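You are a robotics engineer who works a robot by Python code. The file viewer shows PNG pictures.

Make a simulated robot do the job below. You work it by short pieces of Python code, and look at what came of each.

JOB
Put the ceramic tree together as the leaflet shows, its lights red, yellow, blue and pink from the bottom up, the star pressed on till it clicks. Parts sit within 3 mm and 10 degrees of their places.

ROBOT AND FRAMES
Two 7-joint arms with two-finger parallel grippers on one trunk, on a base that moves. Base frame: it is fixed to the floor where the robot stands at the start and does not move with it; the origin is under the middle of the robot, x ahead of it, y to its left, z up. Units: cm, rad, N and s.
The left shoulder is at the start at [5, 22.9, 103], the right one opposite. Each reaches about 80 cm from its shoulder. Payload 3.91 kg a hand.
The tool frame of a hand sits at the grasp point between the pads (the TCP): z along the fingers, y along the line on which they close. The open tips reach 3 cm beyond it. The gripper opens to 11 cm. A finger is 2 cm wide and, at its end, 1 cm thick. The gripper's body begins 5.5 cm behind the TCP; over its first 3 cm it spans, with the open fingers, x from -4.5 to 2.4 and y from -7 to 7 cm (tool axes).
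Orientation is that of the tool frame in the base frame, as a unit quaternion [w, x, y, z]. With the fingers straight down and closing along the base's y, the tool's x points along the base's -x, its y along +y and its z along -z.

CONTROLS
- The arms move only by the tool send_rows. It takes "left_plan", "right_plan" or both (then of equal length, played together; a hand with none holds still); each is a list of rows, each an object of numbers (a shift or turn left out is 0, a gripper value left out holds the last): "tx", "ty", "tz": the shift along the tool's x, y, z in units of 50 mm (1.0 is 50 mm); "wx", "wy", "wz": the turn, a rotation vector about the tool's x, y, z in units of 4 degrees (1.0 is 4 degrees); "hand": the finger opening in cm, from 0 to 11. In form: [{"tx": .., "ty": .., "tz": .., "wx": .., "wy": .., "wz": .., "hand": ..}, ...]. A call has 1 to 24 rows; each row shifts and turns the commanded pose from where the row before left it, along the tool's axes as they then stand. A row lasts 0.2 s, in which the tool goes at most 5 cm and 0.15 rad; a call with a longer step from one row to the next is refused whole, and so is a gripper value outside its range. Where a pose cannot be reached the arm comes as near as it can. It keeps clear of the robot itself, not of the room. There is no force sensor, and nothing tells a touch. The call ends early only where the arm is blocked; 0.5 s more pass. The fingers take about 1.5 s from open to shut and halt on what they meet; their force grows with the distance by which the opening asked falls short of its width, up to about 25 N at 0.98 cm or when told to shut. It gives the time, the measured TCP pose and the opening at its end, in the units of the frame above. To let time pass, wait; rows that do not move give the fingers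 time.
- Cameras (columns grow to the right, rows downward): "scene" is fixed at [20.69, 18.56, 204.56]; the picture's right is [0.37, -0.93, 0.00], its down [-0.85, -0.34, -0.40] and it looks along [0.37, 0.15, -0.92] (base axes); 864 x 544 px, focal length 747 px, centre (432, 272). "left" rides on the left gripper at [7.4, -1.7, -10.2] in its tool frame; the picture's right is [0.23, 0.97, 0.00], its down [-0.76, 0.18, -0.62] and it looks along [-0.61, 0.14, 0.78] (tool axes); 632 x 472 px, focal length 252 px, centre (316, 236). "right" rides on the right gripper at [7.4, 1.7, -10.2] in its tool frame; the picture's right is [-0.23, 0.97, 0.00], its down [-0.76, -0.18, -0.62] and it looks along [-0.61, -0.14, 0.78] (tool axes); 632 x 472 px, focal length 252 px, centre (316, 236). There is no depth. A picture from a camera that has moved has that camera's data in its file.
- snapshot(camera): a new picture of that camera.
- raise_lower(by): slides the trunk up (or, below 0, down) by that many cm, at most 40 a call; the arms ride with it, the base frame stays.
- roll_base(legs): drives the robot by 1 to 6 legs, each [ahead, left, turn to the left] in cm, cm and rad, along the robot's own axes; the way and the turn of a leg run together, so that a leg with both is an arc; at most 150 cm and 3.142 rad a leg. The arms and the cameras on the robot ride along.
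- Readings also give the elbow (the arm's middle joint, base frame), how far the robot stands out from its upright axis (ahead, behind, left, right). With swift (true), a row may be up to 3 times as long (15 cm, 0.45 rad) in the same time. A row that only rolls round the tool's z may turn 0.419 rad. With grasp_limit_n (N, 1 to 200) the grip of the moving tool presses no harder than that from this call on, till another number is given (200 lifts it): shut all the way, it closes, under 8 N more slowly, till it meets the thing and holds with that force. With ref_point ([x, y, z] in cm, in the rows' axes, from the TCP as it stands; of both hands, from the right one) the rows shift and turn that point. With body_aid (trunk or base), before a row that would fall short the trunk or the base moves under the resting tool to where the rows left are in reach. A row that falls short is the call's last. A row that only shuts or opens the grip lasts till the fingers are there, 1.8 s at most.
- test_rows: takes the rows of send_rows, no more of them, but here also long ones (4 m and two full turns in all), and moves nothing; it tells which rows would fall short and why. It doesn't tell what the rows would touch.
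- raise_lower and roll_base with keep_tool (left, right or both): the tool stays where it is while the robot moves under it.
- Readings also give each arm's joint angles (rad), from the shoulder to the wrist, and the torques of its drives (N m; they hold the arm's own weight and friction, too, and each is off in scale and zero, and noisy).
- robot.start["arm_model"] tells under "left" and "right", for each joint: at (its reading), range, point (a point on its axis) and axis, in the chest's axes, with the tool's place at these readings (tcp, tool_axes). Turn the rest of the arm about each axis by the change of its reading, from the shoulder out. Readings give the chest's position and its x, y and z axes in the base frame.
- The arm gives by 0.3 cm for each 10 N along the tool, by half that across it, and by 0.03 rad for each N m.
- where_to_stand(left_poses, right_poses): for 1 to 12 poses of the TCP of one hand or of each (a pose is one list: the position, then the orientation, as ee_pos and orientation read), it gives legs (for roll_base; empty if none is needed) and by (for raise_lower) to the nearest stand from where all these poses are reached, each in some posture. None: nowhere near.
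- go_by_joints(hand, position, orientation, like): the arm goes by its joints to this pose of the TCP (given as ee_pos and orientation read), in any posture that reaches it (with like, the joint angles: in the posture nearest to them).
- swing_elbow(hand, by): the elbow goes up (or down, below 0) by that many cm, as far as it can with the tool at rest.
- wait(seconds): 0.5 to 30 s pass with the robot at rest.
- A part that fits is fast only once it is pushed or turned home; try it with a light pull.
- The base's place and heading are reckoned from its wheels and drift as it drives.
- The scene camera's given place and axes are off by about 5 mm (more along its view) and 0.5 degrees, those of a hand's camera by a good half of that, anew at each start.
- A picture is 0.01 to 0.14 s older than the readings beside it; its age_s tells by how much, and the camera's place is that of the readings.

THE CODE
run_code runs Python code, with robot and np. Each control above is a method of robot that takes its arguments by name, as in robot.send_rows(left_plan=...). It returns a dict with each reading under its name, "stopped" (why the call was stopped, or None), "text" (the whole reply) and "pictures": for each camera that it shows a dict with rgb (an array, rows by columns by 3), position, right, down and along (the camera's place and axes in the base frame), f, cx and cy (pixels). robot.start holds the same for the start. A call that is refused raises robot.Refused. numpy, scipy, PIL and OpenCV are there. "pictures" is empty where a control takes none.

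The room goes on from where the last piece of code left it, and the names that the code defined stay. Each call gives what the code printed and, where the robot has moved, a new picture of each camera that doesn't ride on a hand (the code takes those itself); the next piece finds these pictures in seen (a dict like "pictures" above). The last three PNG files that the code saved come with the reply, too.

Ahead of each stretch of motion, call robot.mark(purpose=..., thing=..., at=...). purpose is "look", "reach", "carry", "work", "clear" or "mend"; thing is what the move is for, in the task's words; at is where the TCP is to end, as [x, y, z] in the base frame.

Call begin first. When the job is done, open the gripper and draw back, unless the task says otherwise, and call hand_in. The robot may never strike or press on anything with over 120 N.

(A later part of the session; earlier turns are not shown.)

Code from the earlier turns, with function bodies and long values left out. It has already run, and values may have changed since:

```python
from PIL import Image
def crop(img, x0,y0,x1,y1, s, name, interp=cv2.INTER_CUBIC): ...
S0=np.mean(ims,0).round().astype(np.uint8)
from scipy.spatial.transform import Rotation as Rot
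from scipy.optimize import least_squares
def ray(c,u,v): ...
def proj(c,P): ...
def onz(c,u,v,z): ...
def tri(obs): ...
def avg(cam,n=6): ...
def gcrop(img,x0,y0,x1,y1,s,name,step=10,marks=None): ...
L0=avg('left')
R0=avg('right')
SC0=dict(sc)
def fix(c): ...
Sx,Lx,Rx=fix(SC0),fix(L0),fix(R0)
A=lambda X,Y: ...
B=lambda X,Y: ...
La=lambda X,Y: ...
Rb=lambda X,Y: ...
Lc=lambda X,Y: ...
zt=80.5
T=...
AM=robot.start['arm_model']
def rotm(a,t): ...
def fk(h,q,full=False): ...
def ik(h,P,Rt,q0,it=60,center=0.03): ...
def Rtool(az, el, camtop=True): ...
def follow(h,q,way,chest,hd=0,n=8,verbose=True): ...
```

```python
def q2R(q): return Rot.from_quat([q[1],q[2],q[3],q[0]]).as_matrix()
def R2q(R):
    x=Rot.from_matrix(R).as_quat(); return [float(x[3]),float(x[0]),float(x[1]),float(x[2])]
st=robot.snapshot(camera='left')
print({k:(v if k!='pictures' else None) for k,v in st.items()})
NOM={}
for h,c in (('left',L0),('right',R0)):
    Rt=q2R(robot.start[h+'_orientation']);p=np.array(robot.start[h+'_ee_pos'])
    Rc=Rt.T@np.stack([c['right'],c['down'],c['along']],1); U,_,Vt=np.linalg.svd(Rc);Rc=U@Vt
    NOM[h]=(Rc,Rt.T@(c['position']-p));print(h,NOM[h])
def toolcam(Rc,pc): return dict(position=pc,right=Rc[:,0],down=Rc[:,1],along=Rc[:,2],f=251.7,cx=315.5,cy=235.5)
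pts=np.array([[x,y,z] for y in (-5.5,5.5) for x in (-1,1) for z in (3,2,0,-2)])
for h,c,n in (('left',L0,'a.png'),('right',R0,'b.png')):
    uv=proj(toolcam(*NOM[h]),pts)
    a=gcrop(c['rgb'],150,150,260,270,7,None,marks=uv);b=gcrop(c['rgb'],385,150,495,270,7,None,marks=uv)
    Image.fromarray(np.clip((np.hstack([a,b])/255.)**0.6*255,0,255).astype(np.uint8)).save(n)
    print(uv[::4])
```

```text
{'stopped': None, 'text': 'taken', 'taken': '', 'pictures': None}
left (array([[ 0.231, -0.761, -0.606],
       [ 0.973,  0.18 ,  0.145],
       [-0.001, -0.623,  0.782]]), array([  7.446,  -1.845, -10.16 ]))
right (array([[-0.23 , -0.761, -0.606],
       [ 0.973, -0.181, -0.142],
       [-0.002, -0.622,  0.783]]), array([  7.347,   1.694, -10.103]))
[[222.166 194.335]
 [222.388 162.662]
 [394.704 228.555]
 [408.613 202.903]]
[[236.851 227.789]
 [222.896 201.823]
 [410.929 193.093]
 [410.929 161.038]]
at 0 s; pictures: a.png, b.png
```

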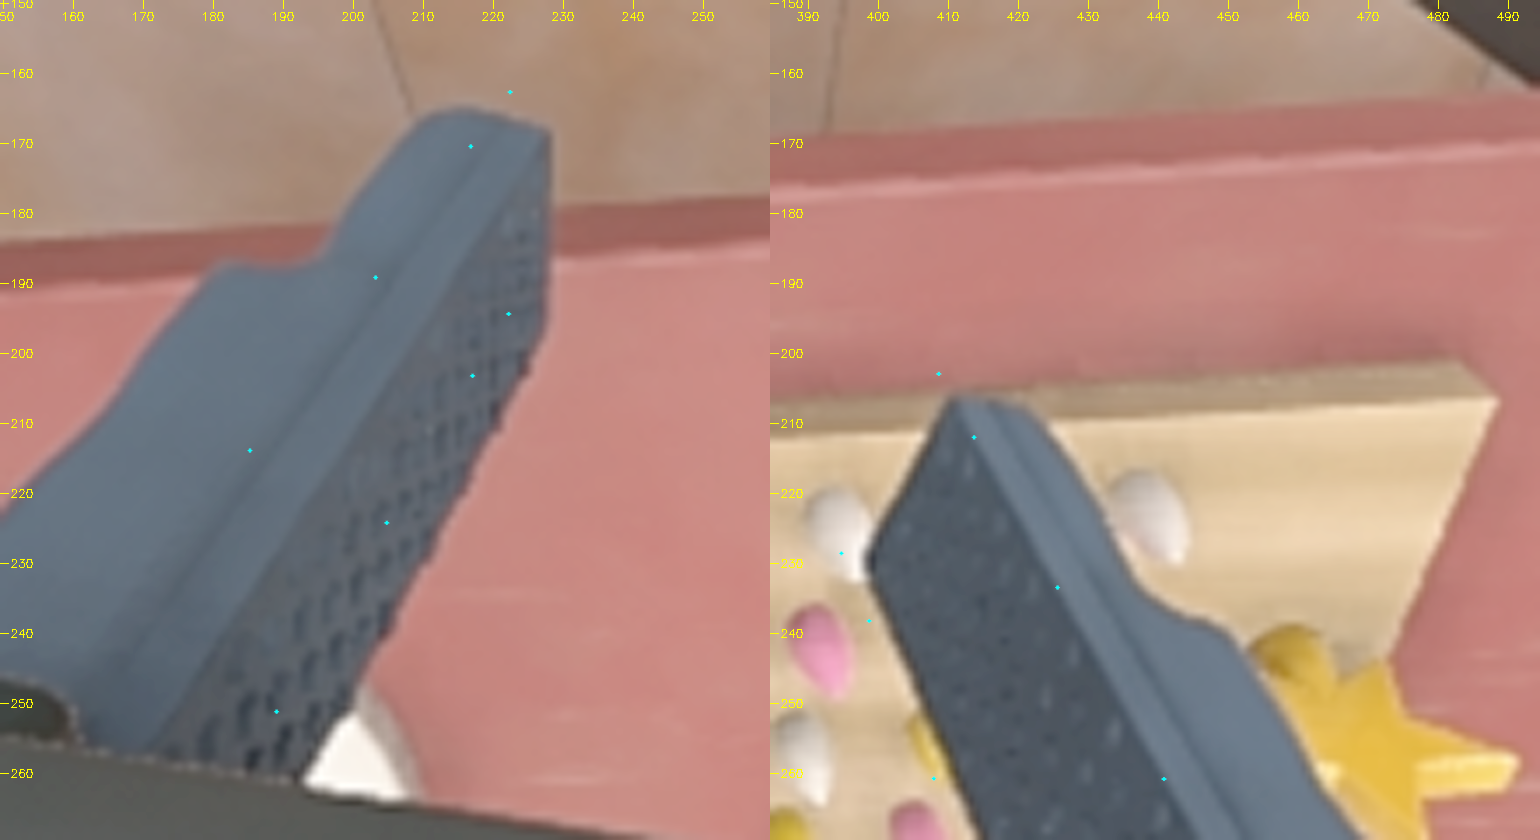

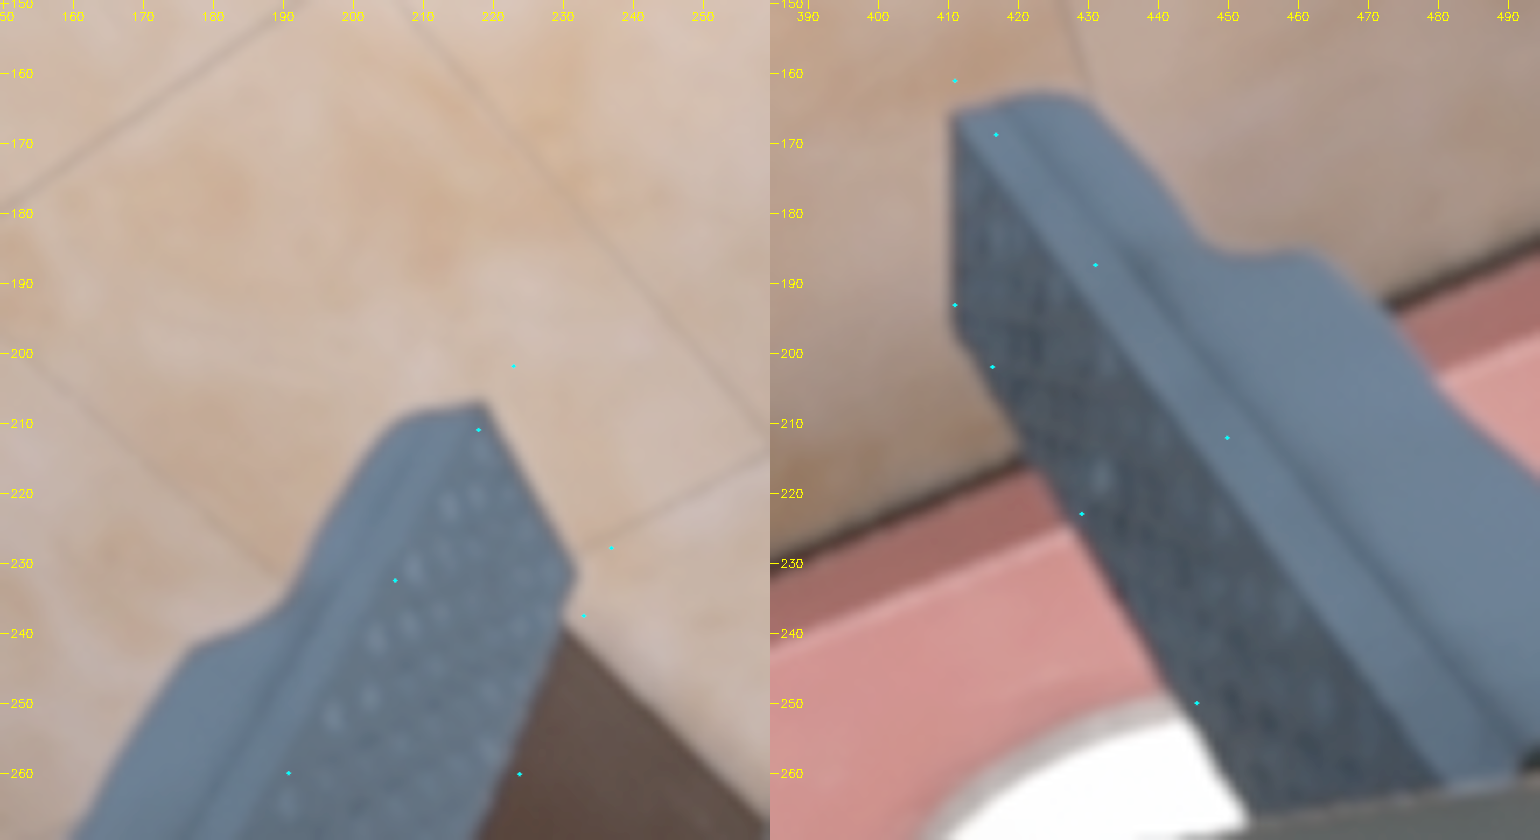

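```python
tips={'left':[((1,-1),(228.3,168.3)),((-1,-1),(227.9,195.5)),((1,1),(410.8,206.3)),((-1,1),(398.2,229.8))],
      'right':[((1,-1),(218.7,206.8)),((-1,-1),(232.2,231.5)),((1,1),(410.0,165.8)),((-1,1),(410.2,196.3))]}
CAL={}
for h in tips:
    Rc,pc=NOM[h]
    def res(x):
        c=toolcam(Rot.from_rotvec(x[3:6]).as_matrix()@Rc,pc+x[:3])
        r=[(proj(c,[s[0]*x[6],s[1]*5.5,3])[0]-uv)/0.5 for s,uv in tips[h]]
        return np.r_[np.ravel(r),x[:3]/0.3,x[3:6]/0.004]
    o=least_squares(res,[0,0,0,0,0,0,1.]);print(h,o.x,o.fun, pc+o.x[:3])
    CAL[h]=(Rot.from_rotvec(o.x[3:6]).as_matrix()@Rc,pc+o.x[:3])
HD=0.298; RT=rotm([0,0,1],HD)   # table frame -> base frame
ch=np.array([26,4,103.])
qL=np.array([1.42,0.75,1.52,1.29,2.35,-0.73,-0.88])
for chz in (100,103,108):
  ch[2]=chz;print(chz)
  q=follow('left',qL,[('pre',[86,55.5,96],Rtool(5,32)),('t1',[94.5,56.2,86],Rtool(5,32)),('t1up',[85,50,112],Rtool(0,32)),('pole',[69,3.2,114],Rtool(-7,32)),('down',[69,3.2,91],Rtool(-7,32)),
   ('back',[58,10,96],Rtool(-7,50)),('board',[66,45,88],Rtool(-30,90)),('s0',[80.3,3.2,90],Rtool(0,90)),('s90',[70,13.5,90],Rtool(30,90)),('s180',[60,3.2,90],Rtool(-120,90)),('s270',[70,-7,90],Rtool(-90,90)),('star',[68,57,91],Rtool(-90,90)),('top',[70,3,115],Rtool(-90,90))],ch)
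```

```text
left [ 0.17  -0.282 -0.089  0.001  0.     0.002  0.902] [ 0.139 -0.747 -0.238  0.622 -0.06   0.86   0.075 -0.765  0.568 -0.941 -0.295  0.14   0.08   0.379] [  7.617  -2.127 -10.249]
right [-0.014  0.156  0.413 -0.001  0.001 -0.     0.94 ] [-0.097  0.054  0.294 -0.137  0.071  0.002 -0.198 -0.019 -0.045  0.521  1.375 -0.155  0.165 -0.088] [ 7.333  1.851 -9.691]
100
pre        err 0.00 margin 0.12 [ 1.81 -0.11  1.68  1.47  2.33  1.27 -1.44] elbow [ 61.  25. 107.]
t1         err 0.00 margin 0.32 [ 1.7   0.07  1.96  1.02  2.3   0.89 -1.47] elbow [ 62.  31. 103.]
t1up       err 0.00 margin 0.22 [ 2.23 -0.18  1.75  1.38  1.88  1.27 -1.28] elbow [ 56.  23. 119.]
pole       err 88.59 margin 0.00 [ 2.97 -0.4   2.57  2.51  1.58  0.71 -0.17] elbow [ 38.  16. 128.]
down       err 67.64 margin 0.00 [ 2.97 -0.4   2.57  2.51  2.86  0.89 -2.09] elbow [ 38.  16. 128.]
back       err 47.65 margin 0.00 [ 2.97 -0.4   2.57  2.51  1.86  0.77 -1.3 ] elbow [ 38.  16. 128.]
board      err 0.30 margin 0.00 [ 2.22 -0.32  2.09  1.85  1.01  1.18 -1.77] elbow [ 55.  19. 117.]
s0         err 35.06 margin 0.00 [ 2.37 -0.4   2.57  1.32  0.86  1.27 -0.04] elbow [ 52.  16. 120.]
s90        err 33.62 margin 0.00 [ 2.7  -0.4   2.57  1.95  0.94  1.1   0.1 ] elbow [ 45.  16. 125.]
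s180       err 56.61 margin 0.00 [ 2.97 -0.4   2.57  2.38  1.24  1.14 -2.48] elbow [ 38.  16. 128.]
s270       err 69.46 margin 0.00 [ 2.9  -0.4   2.57  2.09  1.24  1.13 -1.75] elbow [ 39.  16. 128.]
star       err 0.43 margin 0.00 [ 2.3   0.11  2.15  1.43  0.68  1.2  -2.7 ] elbow [ 55.  32. 120.]
top        err 26.31 margin 0.00 [ 2.79 -0.4   2.57  1.09  0.83  1.88 -1.53] elbow [ 42.  16. 127.]
103
pre        err 0.00 margin 0.08 [ 1.76 -0.11  1.7   1.49  2.39  1.26 -1.49] elbow [ 62.  25. 108.]
t1         err 0.00 margin 0.33 [ 1.65  0.08  1.99  1.    2.36  0.87 -1.51] elbow [ 62.  31. 105.]
t1up       err 0.00 margin 0.21 [ 2.21 -0.19  1.8   1.45  1.92  1.24 -1.36] elbow [ 56.  23. 121.]
pole       err 81.81 margin 0.00 [ 2.97 -0.4   2.57  2.51  1.87  0.59 -0.6 ] elbow [ 38.  16. 131.]
down       err 67.24 margin 0.00 [ 2.97 -0.4   2.57  2.51  2.86  0.97 -2.18] elbow [ 38.  16. 131.]
back       err 48.15 margin 0.00 [ 2.97 -0.4   2.57  2.51  2.03  0.75 -1.52] elbow [ 38.  16. 131.]
board      err 0.28 margin 0.00 [ 2.17 -0.31  2.12  1.86  1.08  1.13 -1.81] elbow [ 56.  19. 119.]
s0         err 36.94 margin 0.00 [ 2.34 -0.4   2.57  1.37  0.88  1.19 -0.05] elbow [ 53.  16. 122.]
s90        err 35.06 margin 0.00 [ 2.64 -0.4   2.57  1.98  0.99  1.02  0.07] elbow [ 46.  16. 128.]
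s180       err 59.90 margin 0.00 [ 2.97 -0.4   2.57  2.45  1.33  1.04 -2.54] elbow [ 38.  16. 131.]
s270       err 72.68 margin 0.00 [ 2.87 -0.4   2.57  2.16  1.31  1.04 -1.79] elbow [ 40.  16. 130.]
star       err 0.29 margin 0.00 [ 2.26  0.12  2.18  1.45  0.72  1.13 -2.72] elbow [ 55.  32. 121.]
top        err 31.08 margin 0.00 [ 2.84 -0.4   2.57  1.28  0.84  1.77 -1.59] elbow [ 41.  16. 130.]
108
pre        err 0.50 margin 0.00 [ 1.67 -0.11  1.76  1.49  2.49  1.23 -1.56] elbow [ 62.  26. 111.]
t1         err 0.00 margin 0.35 [ 1.55  0.12  2.03  0.93  2.44  0.82 -1.58] elbow [ 62.  32. 107.]
t1up       err 0.00 margin 0.20 [ 2.16 -0.2   1.87  1.54  2.    1.2  -1.49] elbow [ 57.  23. 125.]
pole       err 74.50 margin 0.00 [ 2.97 -0.4   2.57  2.51  2.35  0.57 -1.22] elbow [ 38.  16. 136.]
down       err 56.96 margin 0.00 [ 2.65 -0.4   2.57  2.51  2.86  1.04 -2.24] elbow [ 46.  16. 133.]
back       err 51.95 margin 0.00 [ 2.97 -0.4   2.57  2.51  2.3   0.77 -1.84] elbow [ 38.  16. 136.]
board      err 0.38 margin 0.00 [ 2.05 -0.29  2.15  1.87  1.2   1.06 -1.87] elbow [ 58.  20. 121.]
s0         err 39.21 margin 0.00 [ 2.26 -0.4   2.57  1.42  0.9   1.07 -0.08] elbow [ 54.  16. 125.]
s90        err 37.22 margin 0.00 [ 2.53 -0.4   2.57  2.03  1.08  0.89  0.01] elbow [ 49.  16. 131.]
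s180       err 55.24 margin 0.00 [ 2.97 -0.4   2.57  2.51  1.48  0.76  3.  ] elbow [ 38.  16. 136.]
s270       err 60.01 margin 0.00 [ 2.9  -0.4   2.57  2.48  1.5   0.66  3.  ] elbow [ 40.  16. 136.]
star       err 8.21 margin 0.00 [ 1.62 -0.04  1.57  1.48  1.52  1.58  3.  ] elbow [ 62.  28. 110.]
top        err 62.61 margin 0.00 [ 1.79 -0.4   0.82  1.12  1.24  2.01  3.  ] elbow [ 59.  16. 116.]
at 0 s; pictures: none, as the robot has not moved
```

```python
qR=np.array(AM['right']['at']);print(fk('left',qR),fk('right',qR))
qL=np.array([1.42,0.75,-1.52,1.29,-2.35,0.73,0.88])
for chv in ([26,4,100],[26,4,106],[26,8,103]):
  ch=np.array(chv,float);print(ch)
  q=follow('left',qL,[('pre',[86,55.5,96],Rtool(5,32)),('t1',[94.5,56.2,86],Rtool(5,32)),('t1up',[85,50,112],Rtool(0,32)),('pole',[69,3.2,114],Rtool(-7,32)),('down',[69,3.2,91],Rtool(-7,32)),
   ('back',[58,10,96],Rtool(-7,50)),('board',[66,45,88],Rtool(-30,90)),('s0',[80.3,3.2,90],Rtool(0,90)),('s90',[70,13.5,90],Rtool(30,90)),('s180',[60,3.2,90],Rtool(-120,90)),('s270',[70,-7,90],Rtool(-90,90)),('star',[68,57,91],Rtool(-90,90)),('top',[70,3,115],Rtool(-90,90))],ch)
```

```text
(array([28.45 , -4.655,  4.388]), array([[-1., -0., -0.],
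       [-0.,  1., -0.],
       [ 0., -0., -1.]])) (array([28.45,  4.67,  4.38]), array([[-1.,  0., -0.],
       [ 0.,  1.,  0.],
       [ 0.,  0., -1.]]))
[ 26.   4. 100.]
pre        err 0.00 margin 0.55 [ 1.49  1.32 -1.28  1.47 -1.89  0.8   0.32] elbow [ 41.  56. 100.]
t1         err 0.00 margin 0.96 [ 1.36  1.02 -1.33  1.02 -1.81  0.55  0.14] elbow [48. 52. 97.]
t1up       err 0.00 margin 0.82 [ 1.88  1.15 -1.26  1.38 -1.79  1.19  0.23] elbow [ 45.  54. 105.]
pole       err 0.00 margin 0.51 [ 2.37  0.33 -1.54  1.88 -1.77  1.49  1.48] elbow [ 52.  35. 121.]
down       err 0.00 margin 0.30 [ 2.01  0.24 -1.89  2.21 -2.32  1.49  2.  ] elbow [ 59.  32. 113.]
back       err 0.00 margin 0.04 [ 2.25  0.49 -1.62  2.47 -1.66  1.47  1.89] elbow [ 53.  40. 118.]
board      err 0.00 margin 0.01 [ 1.75  1.37 -1.55  1.85 -1.48  1.75 -0.04] elbow [ 39.  57. 102.]
s0         err 0.00 margin 0.29 [ 1.85  0.04 -1.75  1.   -1.25  1.58  0.94] elbow [ 61.  26. 108.]
s90        err 0.00 margin 0.44 [ 1.96  0.52 -1.78  1.75 -1.24  1.51  1.71] elbow [ 57.  41. 110.]
s180       err 0.00 margin 0.50 [ 1.99  0.26 -1.68  1.91 -1.19  1.44 -0.5 ] elbow [ 59.  33. 112.]
s270       err 0.00 margin 0.28 [ 1.91 -0.12 -1.72  1.21 -1.19  1.52 -0.28] elbow [ 60.  21. 110.]
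star       err 0.00 margin 0.19 [ 1.89  1.37 -1.64  1.43 -1.54  1.82 -1.51] elbow [ 39.  57. 103.]
top        err 0.00 margin 0.08 [ 2.39 -0.02 -1.79  0.87 -0.79  1.93 -0.63] elbow [ 53.  24. 122.]
[ 26.   4. 106.]
pre        err 0.00 margin 0.53 [ 1.34  1.33 -1.28  1.49 -1.96  0.66  0.39] elbow [ 40.  57. 104.]
t1         err 0.00 margin 0.89 [ 1.23  0.99 -1.32  0.96 -1.8   0.43  0.12] elbow [ 49.  52. 100.]
t1up       err 0.00 margin 0.93 [ 1.7   1.24 -1.21  1.51 -1.83  1.07  0.29] elbow [ 43.  56. 108.]
pole       err 0.00 margin 0.38 [ 2.29  0.33 -1.6   2.02 -1.88  1.47  1.63] elbow [ 54.  35. 126.]
down       err 0.00 margin 0.30 [ 1.87  0.19 -1.99  2.2  -2.5   1.52  2.08] elbow [ 61.  31. 114.]
back       err 1.74 margin 0.00 [ 2.11  0.43 -1.75  2.51 -1.9   1.49  2.04] elbow [ 56.  38. 121.]
board      err 2.49 margin 0.00 [ 1.52  1.39 -1.48  1.87 -1.57  1.61 -0.04] elbow [ 38.  57. 106.]
s0         err 0.00 margin 0.40 [ 1.72  0.06 -1.73  1.05 -1.36  1.51  0.97] elbow [ 62.  27. 110.]
s90        err 0.00 margin 0.51 [ 1.81  0.53 -1.77  1.79 -1.39  1.45  1.75] elbow [ 58.  41. 112.]
s180       err 0.00 margin 0.55 [ 1.84  0.26 -1.73  1.95 -1.36  1.39 -0.44] elbow [ 60.  33. 114.]
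s270       err 0.00 margin 0.29 [ 1.77 -0.11 -1.73  1.25 -1.33  1.47 -0.24] elbow [ 61.  22. 112.]
star       err 0.00 margin 0.33 [ 1.67  1.4  -1.56  1.47 -1.56  1.68 -1.5 ] elbow [ 38.  57. 107.]
top        err 0.00 margin 0.22 [ 2.3   0.08 -1.76  1.13 -0.86  1.78 -0.52] elbow [ 54.  28. 126.]
[ 26.   8. 103.]
pre        err 0.00 margin 0.53 [ 1.42  1.31 -1.29  1.6  -2.05  0.78  0.53] elbow [ 41.  60. 102.]
t1         err 0.00 margin 0.77 [ 1.29  1.01 -1.35  1.14 -2.04  0.52  0.41] elbow [49. 56. 99.]
t1up       err 0.00 margin 0.81 [ 1.81  1.17 -1.26  1.54 -1.87  1.15  0.39] elbow [ 44.  59. 107.]
pole       err 0.00 margin 0.49 [ 2.35  0.2  -1.58  1.85 -1.81  1.47  1.58] elbow [ 53.  35. 125.]
down       err 0.00 margin 0.41 [ 1.96  0.07 -1.93  2.1  -2.35  1.49  2.07] elbow [ 60.  31. 114.]
back       err 0.00 margin 0.10 [ 2.21  0.3  -1.69  2.41 -1.75  1.45  2.03] elbow [ 55.  38. 121.]
board      err 0.00 margin 0.03 [ 1.69  1.33 -1.58  1.93 -1.5   1.66  0.09] elbow [ 40.  60. 104.]
s0         err 0.00 margin 0.32 [ 1.77 -0.08 -1.73  0.88 -1.31  1.56  0.95] elbow [ 61.  26. 109.]
s90        err 0.00 margin 0.40 [ 1.89  0.4  -1.78  1.71 -1.29  1.46  1.78] elbow [ 59.  41. 112.]
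s180       err 0.00 margin 0.53 [ 1.91  0.13 -1.7   1.82 -1.26  1.41 -0.45] elbow [ 60.  33. 113.]
s270       err 0.00 margin 0.15 [ 1.82 -0.25 -1.7   1.06 -1.27  1.52 -0.29] elbow [ 60.  21. 110.]
star       err 0.00 margin 0.26 [ 1.8   1.38 -1.62  1.58 -1.53  1.75 -1.37] elbow [ 39.  61. 105.]
top        err 0.00 margin 0.13 [ 2.33 -0.1  -1.75  0.86 -0.83  1.87 -0.57] elbow [ 54.  26. 124.]
at 0 s; pictures: none, as the robot has not moved
```

```python
a=gcrop(S0,485,252,535,342,12,None,step=5)
b=np.clip((a.astype(float)-90)*1.8,0,255).astype(np.uint8)
Image.fromarray(np.hstack([a,b])).save('a.png')
ch=np.array([26,3,103.])
qpre=follow('left',qL,[('pre',[80,55,100],Rtool(5,32))],ch)
q0=np.array(AM['left']['at'])
for s in np.linspace(0,1,11):
    p,R,pts,_=fk('left',q0+(qpre-q0)*s,True); print(round(s,1),(p+[0,0,103]).round(0),R[:,2].round(2),(pts[3]+[0,0,103]).round(0))
print([ (RT.T@onz(Sx,*uv,z)).round(1) for uv in ((321,70),(577,78)) for z in (95,100,105)])
print([ (RT.T@onz(Sx,*uv,80.5)).round(1) for uv in ((331,225),(556,233))])
```

```text
pre        err 0.00 margin 0.53 [ 1.42  1.51 -1.19  1.68 -1.86  0.83  0.35] elbow [ 35.  57. 103.]
0.0 [ 34.  46. 106.] [ 0.  0. -1.] [  6.  51. 116.]
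0.1 [ 39.  54. 106.] [ 0.31  0.28 -0.91] [  5.  52. 114.]
0.2 [ 42.  61. 109.] [ 0.54  0.53 -0.66] [  4.  52. 113.]
0.3 [ 45.  65. 114.] [ 0.68  0.66 -0.31] [  3.  53. 111.]
0.4 [ 46.  66. 119.] [0.78 0.63 0.03] [  3.  53. 109.]
0.5 [ 48.  63. 121.] [0.85 0.44 0.28] [  3.  54. 108.]
0.6 [ 50.  57. 121.] [0.92 0.17 0.35] [  4.  54. 106.]
0.7 [ 52.  52. 117.] [ 0.97 -0.09  0.24] [  5.  54. 105.]
0.8 [ 54.  49. 111.] [ 0.98 -0.22 -0.02] [  6.  54. 104.]
0.9 [ 54.  49. 105.] [ 0.94 -0.17 -0.31] [  7.  54. 103.]
1.0 [ 54.  52. 100.] [ 0.84  0.07 -0.53] [  9.  54. 103.]
[array([111.5,  39.1,  95. ]), array([107.5,  37.9, 100. ]), array([103.6,  36.6, 105. ]), array([113.6,  -7.2,  95. ]), array([109.6,  -6.4, 100. ]), array([105.5,  -5.5, 105. ])]
[array([87.5, 35.8, 80.5]), array([89.4, -6.1, 80.5])]
at 0 s; pictures: a.png
```

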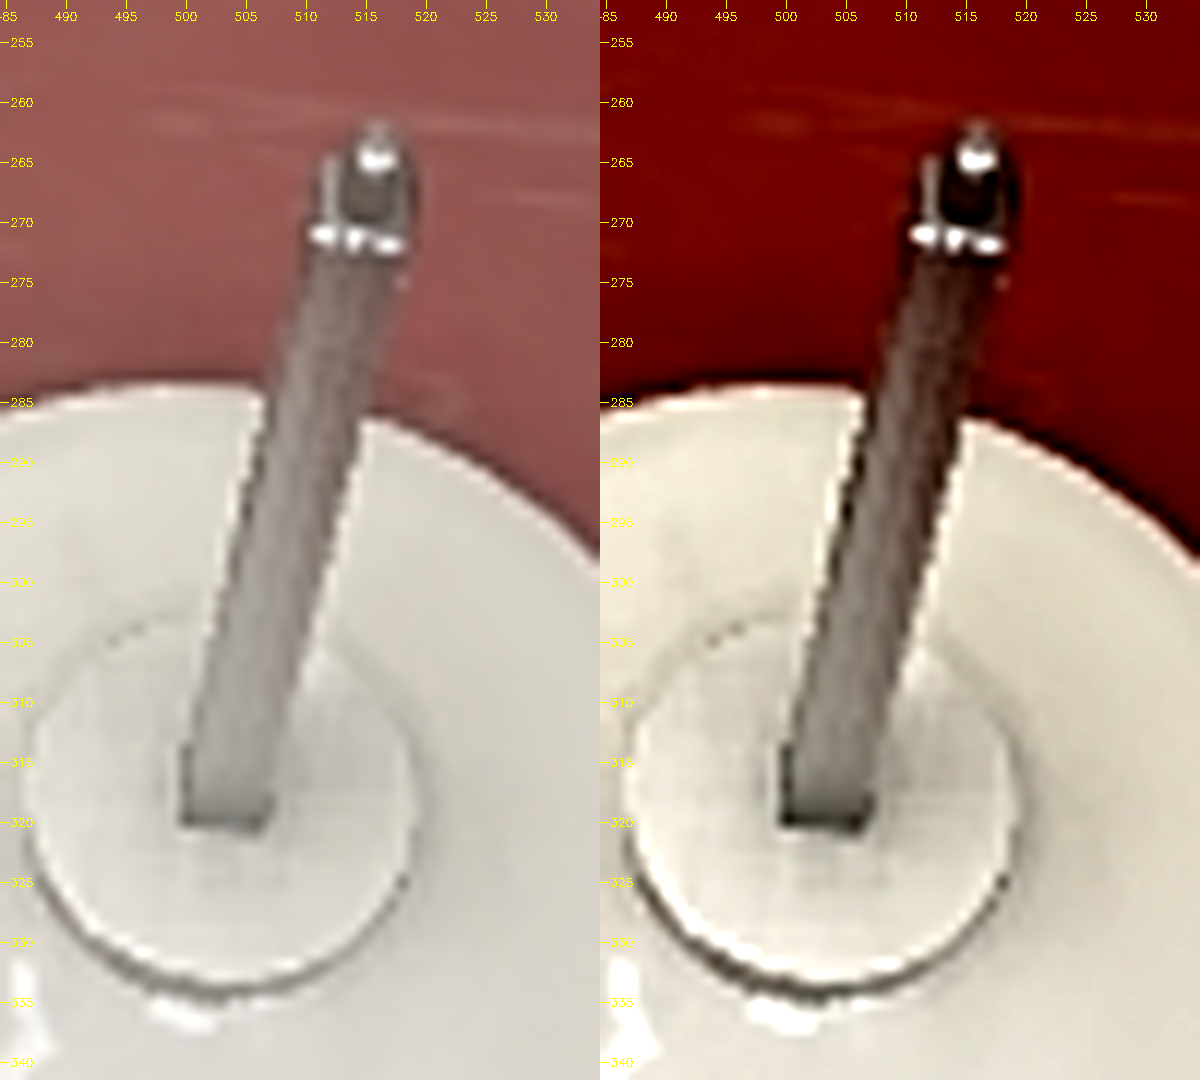

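```python
for az,el,P in ((70,40,[62.5,-17,102]),(60,42,[59,-15.5,102]),(80,42,[66,-18,102])):
    q=follow('right',qR,[('park',P,Rtool(az,el,False))],ch)
    follow('right',q,[('mid',[72,-25,102],Rtool(-90,80,False)),('pre',[85,-25,96],Rtool(0,32))],ch)
    follow('right',q,[('mid',[72,-25,102],Rtool(130,80,False)),('pre',[85,-25,96],Rtool(0,32))],ch)
```

```text
park       err 8.70 margin 0.00 [ 0.74  0.87 -0.01  2.22 -1.33  1.67 -3.  ] elbow [ 46. -44.  90.]
mid        err 0.00 margin 0.19 [ 2.21  0.81 -1.9   1.63 -1.26  1.82 -0.82] elbow [ 50. -41. 116.]
pre        err 0.00 margin 0.29 [ 1.55  1.07 -1.44  1.92 -2.37  1.05  1.04] elbow [ 48. -46. 103.]
mid        err 60.62 margin 0.00 [ 1.55  0.64 -0.86  1.14 -1.34  2.01 -3.  ] elbow [ 57. -37. 104.]
pre        err 65.27 margin 0.00 [ 2.93  0.22 -2.57  2.21 -2.86  0.08 -3.  ] elbow [ 39. -26. 132.]
park       err 4.83 margin 0.00 [ 1.39  1.46 -0.85  2.42 -1.15  1.09 -3.  ] elbow [ 36. -51. 103.]
mid        err 0.00 margin 0.08 [ 2.21  0.81 -1.9   1.63 -1.26  1.82 -0.82] elbow [ 50. -41. 116.]
pre        err 0.00 margin 0.29 [ 1.55  1.07 -1.44  1.92 -2.37  1.05  1.04] elbow [ 48. -46. 103.]
mid        err 60.81 margin 0.00 [ 1.55  0.63 -0.85  1.13 -1.34  2.01 -3.  ] elbow [ 57. -37. 104.]
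pre        err 65.43 margin 0.00 [ 2.93  0.22 -2.57  2.21 -2.86  0.08 -3.  ] elbow [ 39. -25. 132.]
park       err 14.71 margin 0.00 [ 0.86  0.55  0.05  1.99 -1.43  2.01 -3.  ] elbow [ 52. -36.  87.]
mid        err 0.00 margin 0.19 [ 2.21  0.81 -1.9   1.63 -1.26  1.82 -0.82] elbow [ 50. -41. 116.]
pre        err 0.00 margin 0.29 [ 1.55  1.07 -1.44  1.92 -2.37  1.05  1.04] elbow [ 48. -46. 103.]
mid        err 60.21 margin 0.00 [ 1.55  0.64 -0.87  1.15 -1.34  2.01 -3.  ] elbow [ 57. -37. 104.]
pre        err 65.05 margin 0.00 [ 2.93  0.22 -2.57  2.21 -2.86  0.08 -3.  ] elbow [ 39. -26. 132.]
at 0 s; pictures: none, as the robot has not moved
```

```python
qn=np.array([1.55,1.07,-1.44,1.92,-2.37,1.05,1.04])
for az,el,P in ((80,-6,[66.4,-17.5,99.5]),(70,-6,[63,-16.5,99.5])):
    q=follow('right',qn,[('park',P,Rtool(az,el))],ch)
    follow('right',q,[('pre',[85,-25,96],Rtool(0,32))],ch)
    for s in np.linspace(0,1,6):
        p,R,pts,_=fk('right',qR+(q-qR)*s,True); print(round(s,1),(p+[0,0,103]).round(0),R[:,2].round(2),(pts[3]+[0,0,103]).round(0))
```

```text
park       err 0.00 margin 0.41 [ 0.67  1.38 -0.76  2.   -0.01  0.85 -1.68] elbow [ 37. -50.  98.]
pre        err 0.00 margin 0.41 [ 1.35  1.04 -1.2   1.92 -2.4   1.12  0.96] elbow [ 48. -46. 100.]
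0.0 [ 28.   5. 107.] [-0.  0. -1.] [ 34. -22. 113.]
0.2 [ 30.   1. 106.] [-0.41  0.3  -0.86] [ 35. -30. 106.]
0.4 [ 31.  -3. 105.] [-0.6   0.6  -0.52] [ 32. -38.  99.]
0.6 [ 34.  -8. 104.] [-0.51  0.84 -0.16] [ 26. -45.  95.]
0.8 [ 37. -14. 103.] [-0.21  0.97  0.08] [ 18. -50.  95.]
1.0 [ 40. -21.  99.] [0.17 0.98 0.1 ] [ 11. -53.  98.]
park       err 0.00 margin 0.26 [ 0.88  1.6  -1.1   2.25  0.33  0.62 -2.05] elbow [ 32. -51. 103.]
pre        err 0.00 margin 0.26 [ 1.28  1.03 -1.11  1.92 -2.41  1.14  0.92] elbow [ 48. -45.  99.]
0.0 [ 28.   5. 107.] [-0.  0. -1.] [ 34. -22. 113.]
0.2 [ 28.   0. 105.] [-0.44  0.27 -0.86] [ 35. -31. 107.]
0.4 [ 28.  -4. 105.] [-0.65  0.57 -0.49] [ 31. -40. 101.]
0.6 [ 30.  -8. 105.] [-0.55  0.83 -0.09] [ 23. -47.  98.]
0.8 [ 34. -13. 104.] [-0.15  0.98  0.16] [ 15. -52.  99.]
1.0 [ 37. -20. 100.] [0.34 0.93 0.1 ] [  6. -54. 103.]
at 0 s; pictures: none, as the robot has not moved
```

```python
LOG=[]; PICS={}
def keep(r,tag):
    global last
    last=r; LOG.append((tag,{k:v for k,v in r.items() if k!='pictures'}))
    return r
def shot(tag,cams=('left','right','scene'),n=4):
    for c in cams:
        p=fix(avg(c,n)); p['state']=LOG[-1][1] if LOG else robot.start; p['cam']=c; PICS[tag+'_'+c[0].upper()]=p
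PICS['s_L']=dict(Lx,state=robot.start,cam='left');PICS['s_R']=dict(Rx,state=robot.start,cam='right');PICS['s_S']=dict(Sx,state=robot.start,cam='scene')
qpark=follow('right',qn,[('park',[66.4,-17.5,99.5],Rtool(80,-6))],ch)
robot.mark(purpose='reach',thing='largest tier',at=[54,52,100])
r=keep(robot.go_by_joints(hand='left',position=[54,52,100],orientation=R2q(Rtool(5,32)),like=[float(x) for x in qpre]),'readyL');print(r['text'])
robot.mark(purpose='look',thing='pole (right hand out of the way, facing it)',at=[40.4,-20.5,99.5])
r=keep(robot.go_by_joints(hand='right',position=[40.4,-20.5,99.5],orientation=R2q(Rtool(80,-6)),like=[float(x) for x in qpark]),'readyR');print(r['text'])
shot('ready')
Image.fromarray(PICS['ready_L']['rgb']).resize((1264,944),Image.BICUBIC).save('a.png');Image.fromarray(PICS['ready_R']['rgb']).save('b.png')
print(RT.T@onz(Sx,627,482,0))
```

```text
park       err 0.00 margin 0.41 [ 0.67  1.38 -0.76  2.   -0.01  0.85 -1.68] elbow [ 37. -50.  98.]
clock: 5.4
left_ee_pos: [54.02, 51.97, 100.06]
left_orientation: [-0.019, 0.874, 0.038, 0.484]
left_width: 10.98
left_joint angles: [1.133, 1.497, -0.89, 1.682, -1.869, 0.841, 0.34]
left_joint torques: [7.39, 4.56, 6.36, 1.37, -0.28, -0.92, -0.02]
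left_elbow: [9.09, 53.41, 102.85]
right_ee_pos: [28.53, 4.65, 107.45]
right_orientation: [0.0, -0.001, 1.0, -0.001]
right_width: 10.99
right_joint angles: [1.862, 0.016, -1.068, 1.716, -1.173, 2.004, -1.278]
right_joint torques: [11.09, 0.84, 5.27, -1.7, 0.06, 0.04, -0.03]
right_elbow: [34.48, -21.89, 113.07]
trunk travel left (down, up): [-25.0, 25.3]
robot x, y, heading: [-0.11, -0.27, 0.003]
stands out: [57.6, 29.5, 59.0, 29.5]
chest position: [-0.03, 0.08, 103.36]
chest axes: [[1.0, 0.0, 0.0], [0.0, 1.0, 0.0], [0.0, 0.0, 1.0]]
clock: 8.5
left_ee_pos: [53.99, 51.96, 100.03]
left_orientation: [-0.02, 0.874, 0.038, 0.484]
left_width: 10.98
left_joint angles: [1.122, 1.501, -0.885, 1.686, -1.869, 0.836, 0.344]
left_joint torques: [8.08, 4.48, 6.37, 0.97, -0.3, -0.84, -0.02]
left_elbow: [8.99, 53.64, 103.07]
right_ee_pos: [40.41, -20.37, 99.53]
right_orientation: [-0.477, 0.513, 0.431, 0.569]
right_width: 10.99
right_joint angles: [0.62, 1.374, -0.716, 1.993, -0.033, 0.857, -1.681]
right_joint torques: [7.76, 6.39, 6.34, 1.0, 0.6, 0.18, 0.0]
right_elbow: [10.02, -53.19, 98.5]
trunk travel left (down, up): [-25.3, 25.0]
robot x, y, heading: [-0.11, -0.27, 0.003]
stands out: [57.6, 29.5, 59.0, 59.7]
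chest position: [-0.02, -0.03, 103.29]
chest axes: [[1.0, 0.0, -0.0001], [0.0, 1.0, 0.0], [0.0001, 0.0, 1.0]]
[ 58.379 -37.736   0.   ]
at 9 s; pictures: scene, a.png, b.png
```

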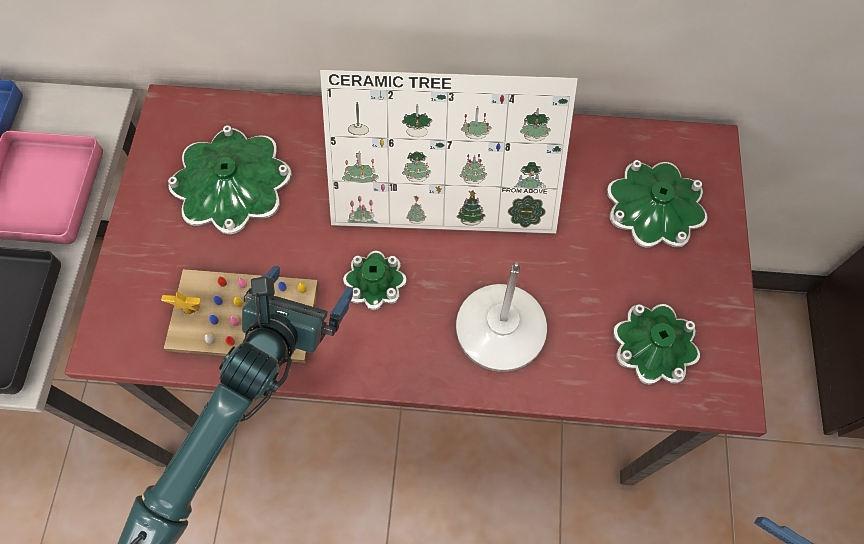

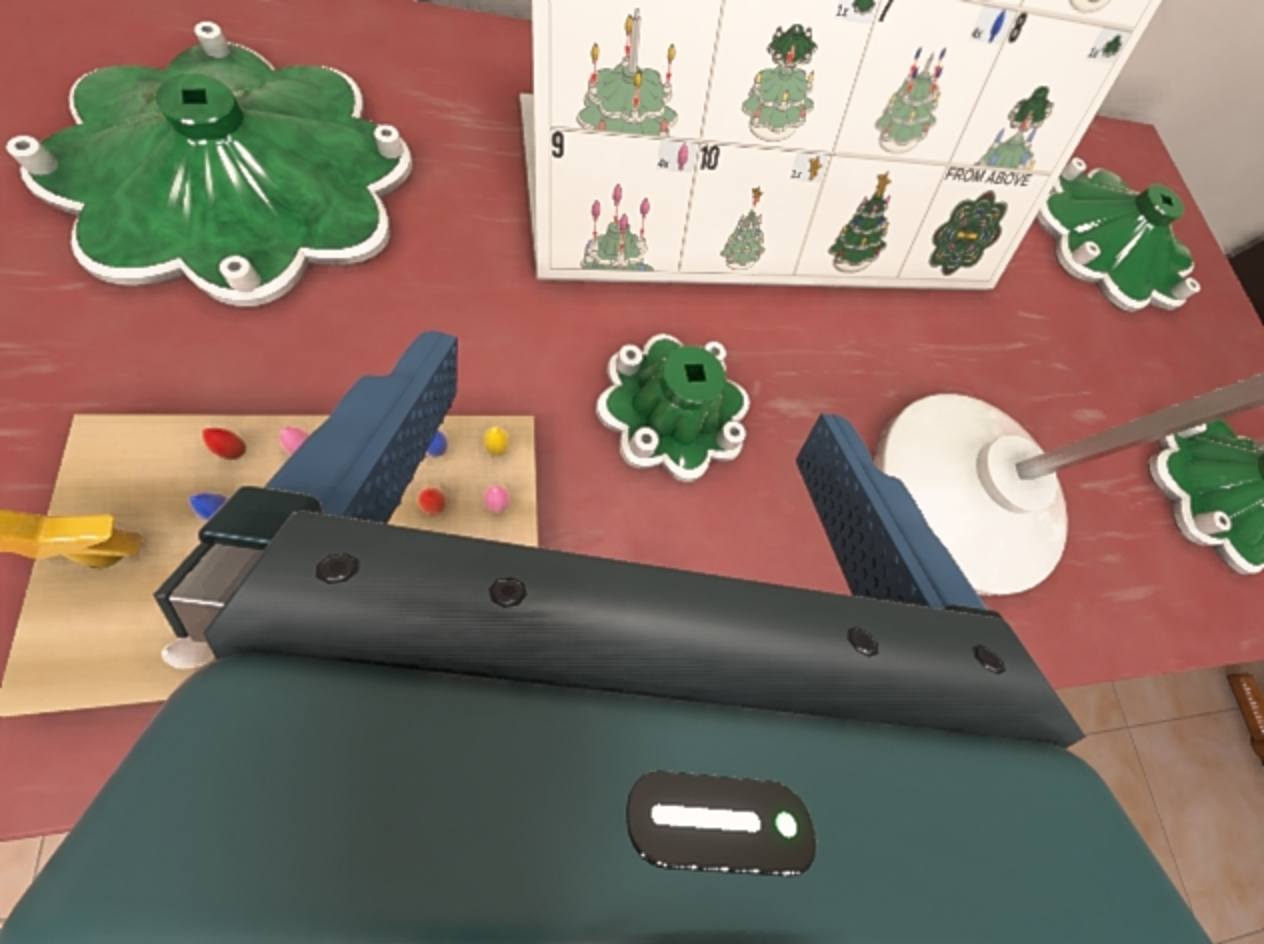

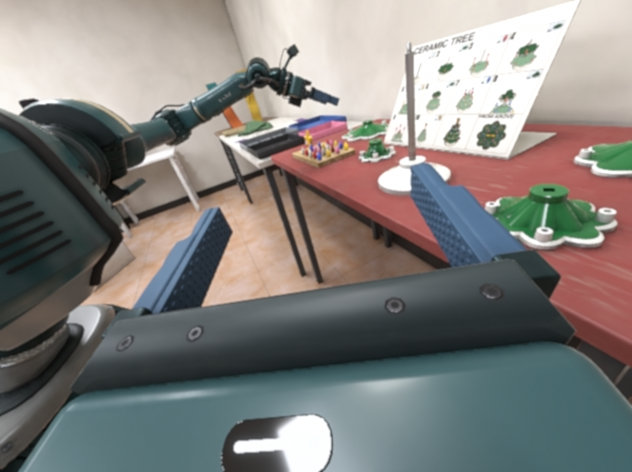

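```python
robot.mark(purpose='reach',thing='largest tier',at=[float(x) for x in RT@[80,55,100]])
r=keep(robot.roll_base(legs=[[25.2,7.0,0.295]]),'roll');print(r['text'])
for k in ('left_ee_pos','right_ee_pos','chest position'): print(k,RT.T@np.array(r[k]))
shot('roll')
Image.fromarray(PICS['roll_L']['rgb']).resize((1264,944),Image.BICUBIC).save('a.png');Image.fromarray(PICS['roll_R']['rgb']).resize((1264,944),Image.BICUBIC).save('b.png')
for k,p in PICS.items():
    if p['cam']!='scene':
        h=p['cam'];s=p['state'];Rt=q2R(s[h+'_orientation'])
        pm,Rm=fk(h,s[h+'_joint angles']);Rb=np.array(s['chest axes']).T
        pm=Rb@pm+s['chest position'];Rm=Rb@Rm
        Rc=np.stack([p['right'],p['down'],p['along']],1)
        print(k,Rt.T@(p['position']-s[h+'_ee_pos']),Rm.T@(p['position']-pm),Rot.from_matrix(Rt.T@Rc@NOM[h][0].T).as_rotvec(),Rot.from_matrix(Rm.T@Rc@NOM[h][0].T).as_rotvec())
```

```text
clock: 10.7
left_ee_pos: [60.75, 76.0, 99.99]
left_orientation: [-0.09, 0.859, 0.166, 0.477]
left_width: 10.98
left_joint angles: [1.124, 1.501, -0.885, 1.686, -1.869, 0.838, 0.344]
left_joint torques: [7.95, 5.21, 6.41, 0.94, -0.28, -0.83, -0.02]
left_elbow: [17.12, 64.62, 102.86]
right_ee_pos: [68.85, 2.7, 99.52]
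right_orientation: [0.556, -0.442, -0.502, -0.493]
right_width: 10.99
right_joint angles: [0.621, 1.374, -0.716, 1.993, -0.033, 0.857, -1.679]
right_joint torques: [7.17, 7.15, 6.16, 1.23, 0.71, 0.08, -0.06]
right_elbow: [49.53, -36.97, 98.25]
trunk travel left (down, up): [-25.4, 24.9]
robot x, y, heading: [24.21, 10.58, 0.295]
stands out: [57.6, 29.5, 59.0, 59.7]
chest position: [24.03, 10.54, 103.39]
chest axes: [[0.9566, 0.2913, -0.0001], [-0.2913, 0.9566, -0.0001], [0.0001, 0.0002, 1.0]]
left_ee_pos [80.387 54.814 99.99 ]
right_ee_pos [ 66.608 -17.634  99.52 ]
chest position [ 26.066   3.02  103.39 ]
s_L [  7.446  -1.845 -10.16 ] [  7.558  -1.814 -10.141] [ 0. -0.  0.] [0.    0.002 0.003]
s_R [  7.347   1.694 -10.103] [  7.175   1.58  -10.164] [ 0. -0. -0.] [-0.001  0.001 -0.   ]
ready_L [  7.222  -1.815 -10.292] [  7.383  -1.804 -10.359] [-0.     0.001  0.002] [0.001 0.001 0.003]
ready_R [  7.155   1.764 -10.446] [  7.267   1.734 -10.222] [ 0.002  0.    -0.003] [ 0.002 -0.001 -0.001]
roll_L [  7.264  -1.726 -10.361] [  7.338  -1.658 -10.162] [ 0.003 -0.001  0.003] [0.001 0.001 0.004]
roll_R [  7.26    1.708 -10.255] [  7.223   1.872 -10.244] [ 0.001 -0.002 -0.004] [ 0.004 -0.001 -0.005]
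at 11 s; pictures: scene, a.png, b.png
```

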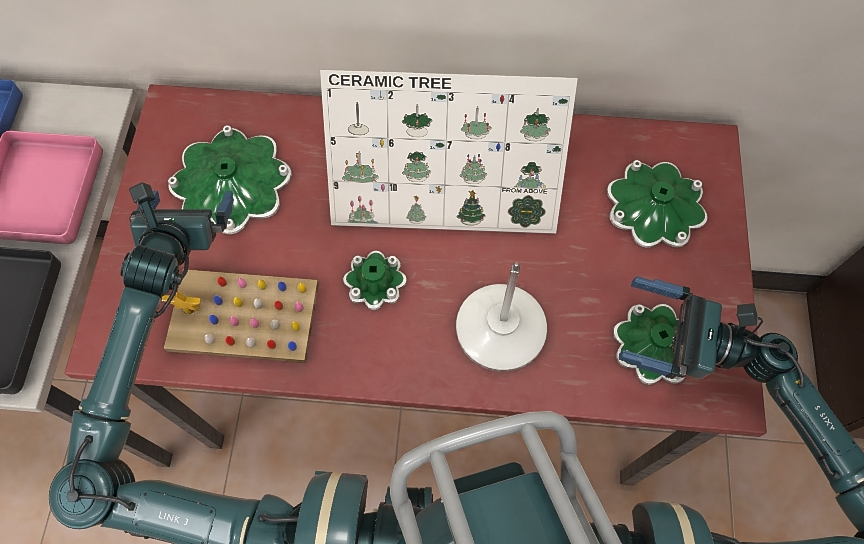

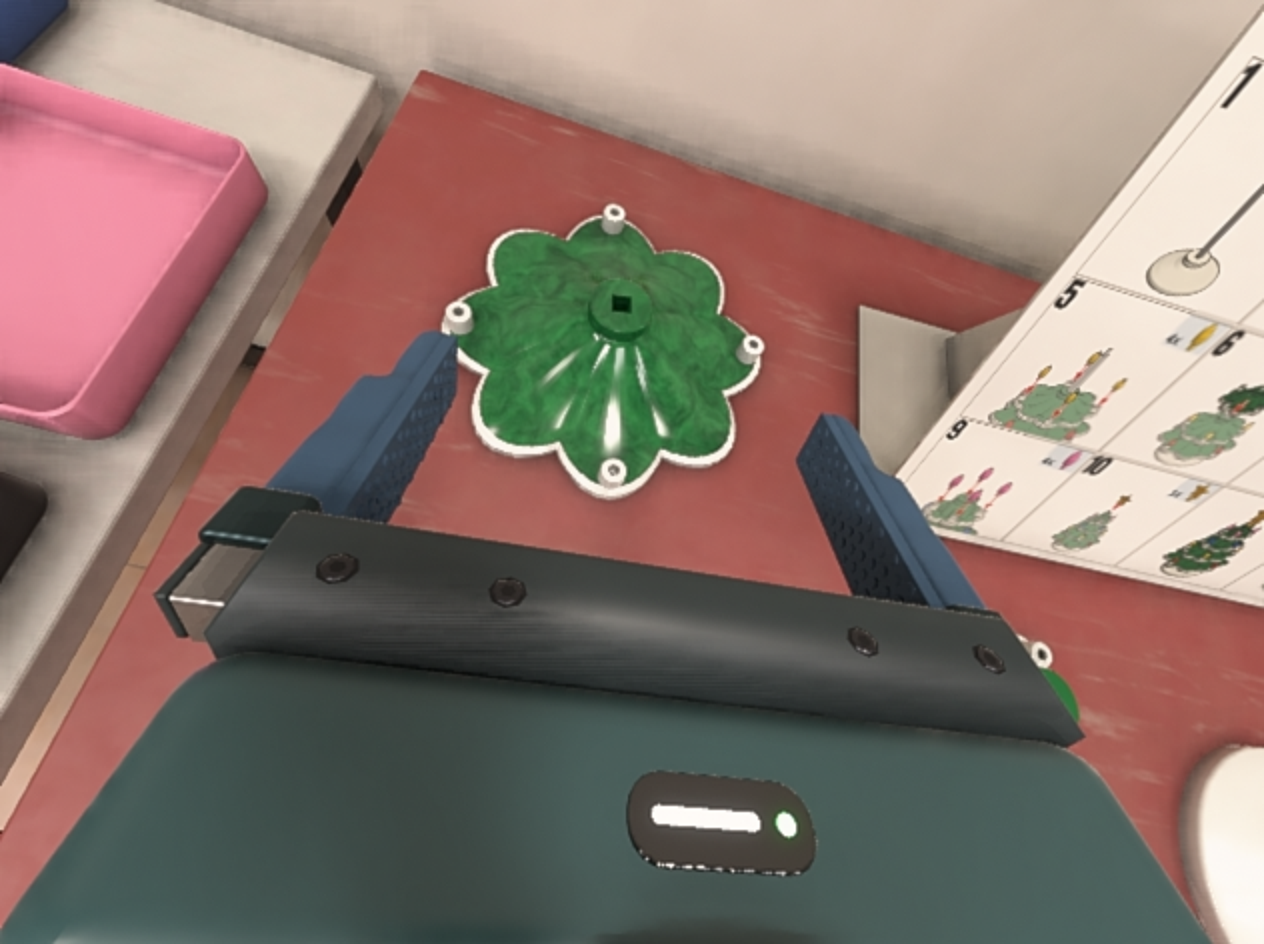

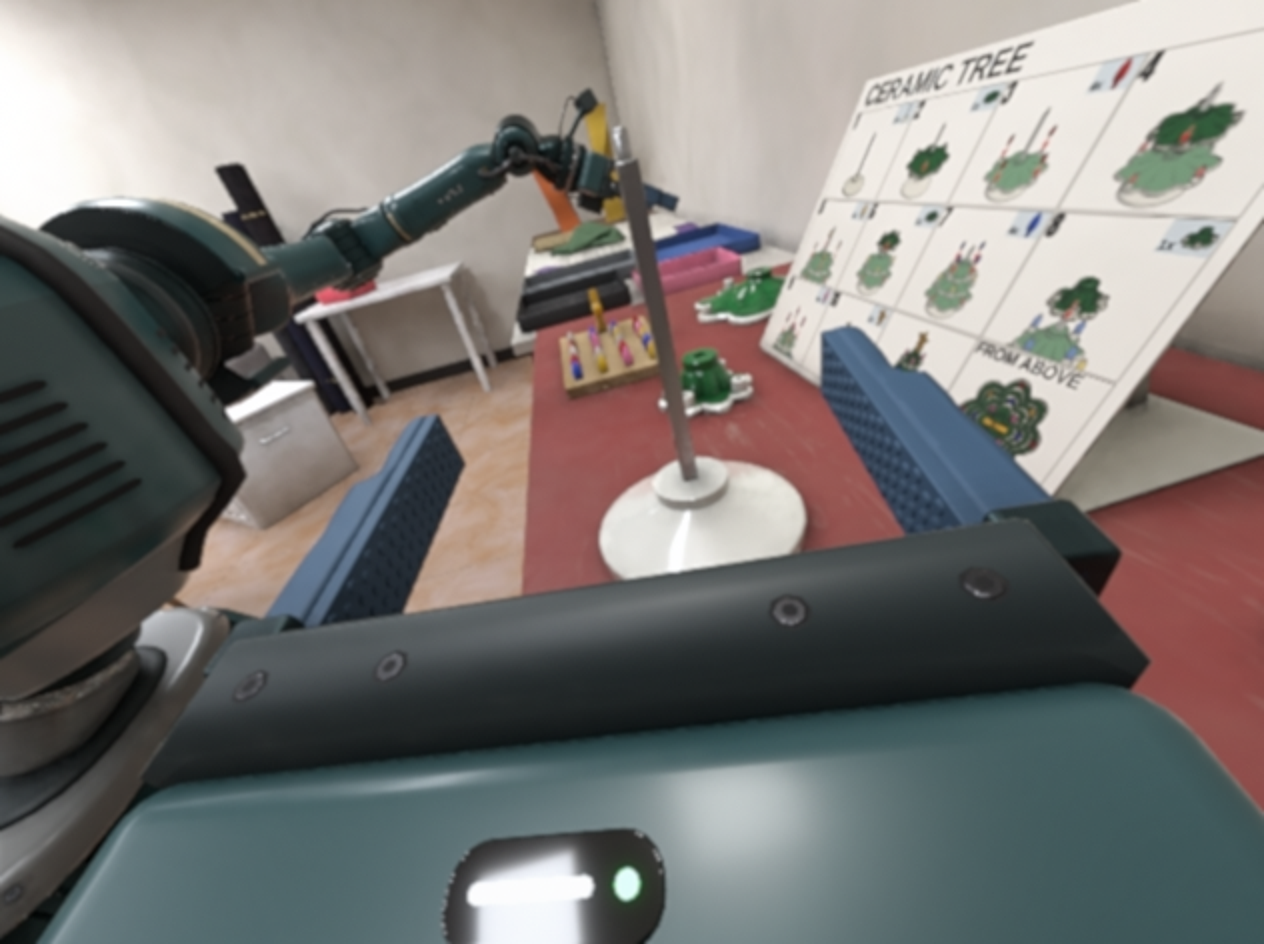

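```python
def hs(ims):
    H=max(i.shape[0] for i in ims); return np.hstack([np.pad(i,((0,H-i.shape[0]),(0,4),(0,0))) for i in ims])
def vs(ims):
    W=max(i.shape[1] for i in ims); return np.vstack([np.pad(i,((0,4),(0,W-i.shape[1]),(0,0))) for i in ims])
def sv(a,n,g=1): Image.fromarray(np.clip((a/255.)**g*255,0,255).astype(np.uint8)).save(n)
I=lambda k:PICS[k]['rgb']
sv(vs([hs([gcrop(I('ready_L'),72,28,132,78,12,None,5),gcrop(I('roll_L'),285,130,335,180,12,None,5)]),
       hs([gcrop(I('ready_L'),105,118,135,152,14,None,5),gcrop(I('roll_L'),292,222,322,254,14,None,5),gcrop(I('roll_L'),214,143,244,175,14,None,5)])]),'a.png',0.8)
sv(hs([gcrop(I('roll_R'),295,55,330,105,14,None,5),gcrop(I('ready_R'),398,36,424,70,14,None,5),gcrop(I('roll_R'),322,215,370,260,12,None,5)]),'b.png',0.8)
sv(vs([gcrop(I('ready_L'),485,200,575,262,13,None,5),gcrop(I('ready_R'),480,175,625,255,8,None,5)]),'c.png')
```

```text
at 11 s; pictures: a.png, b.png, c.png
```

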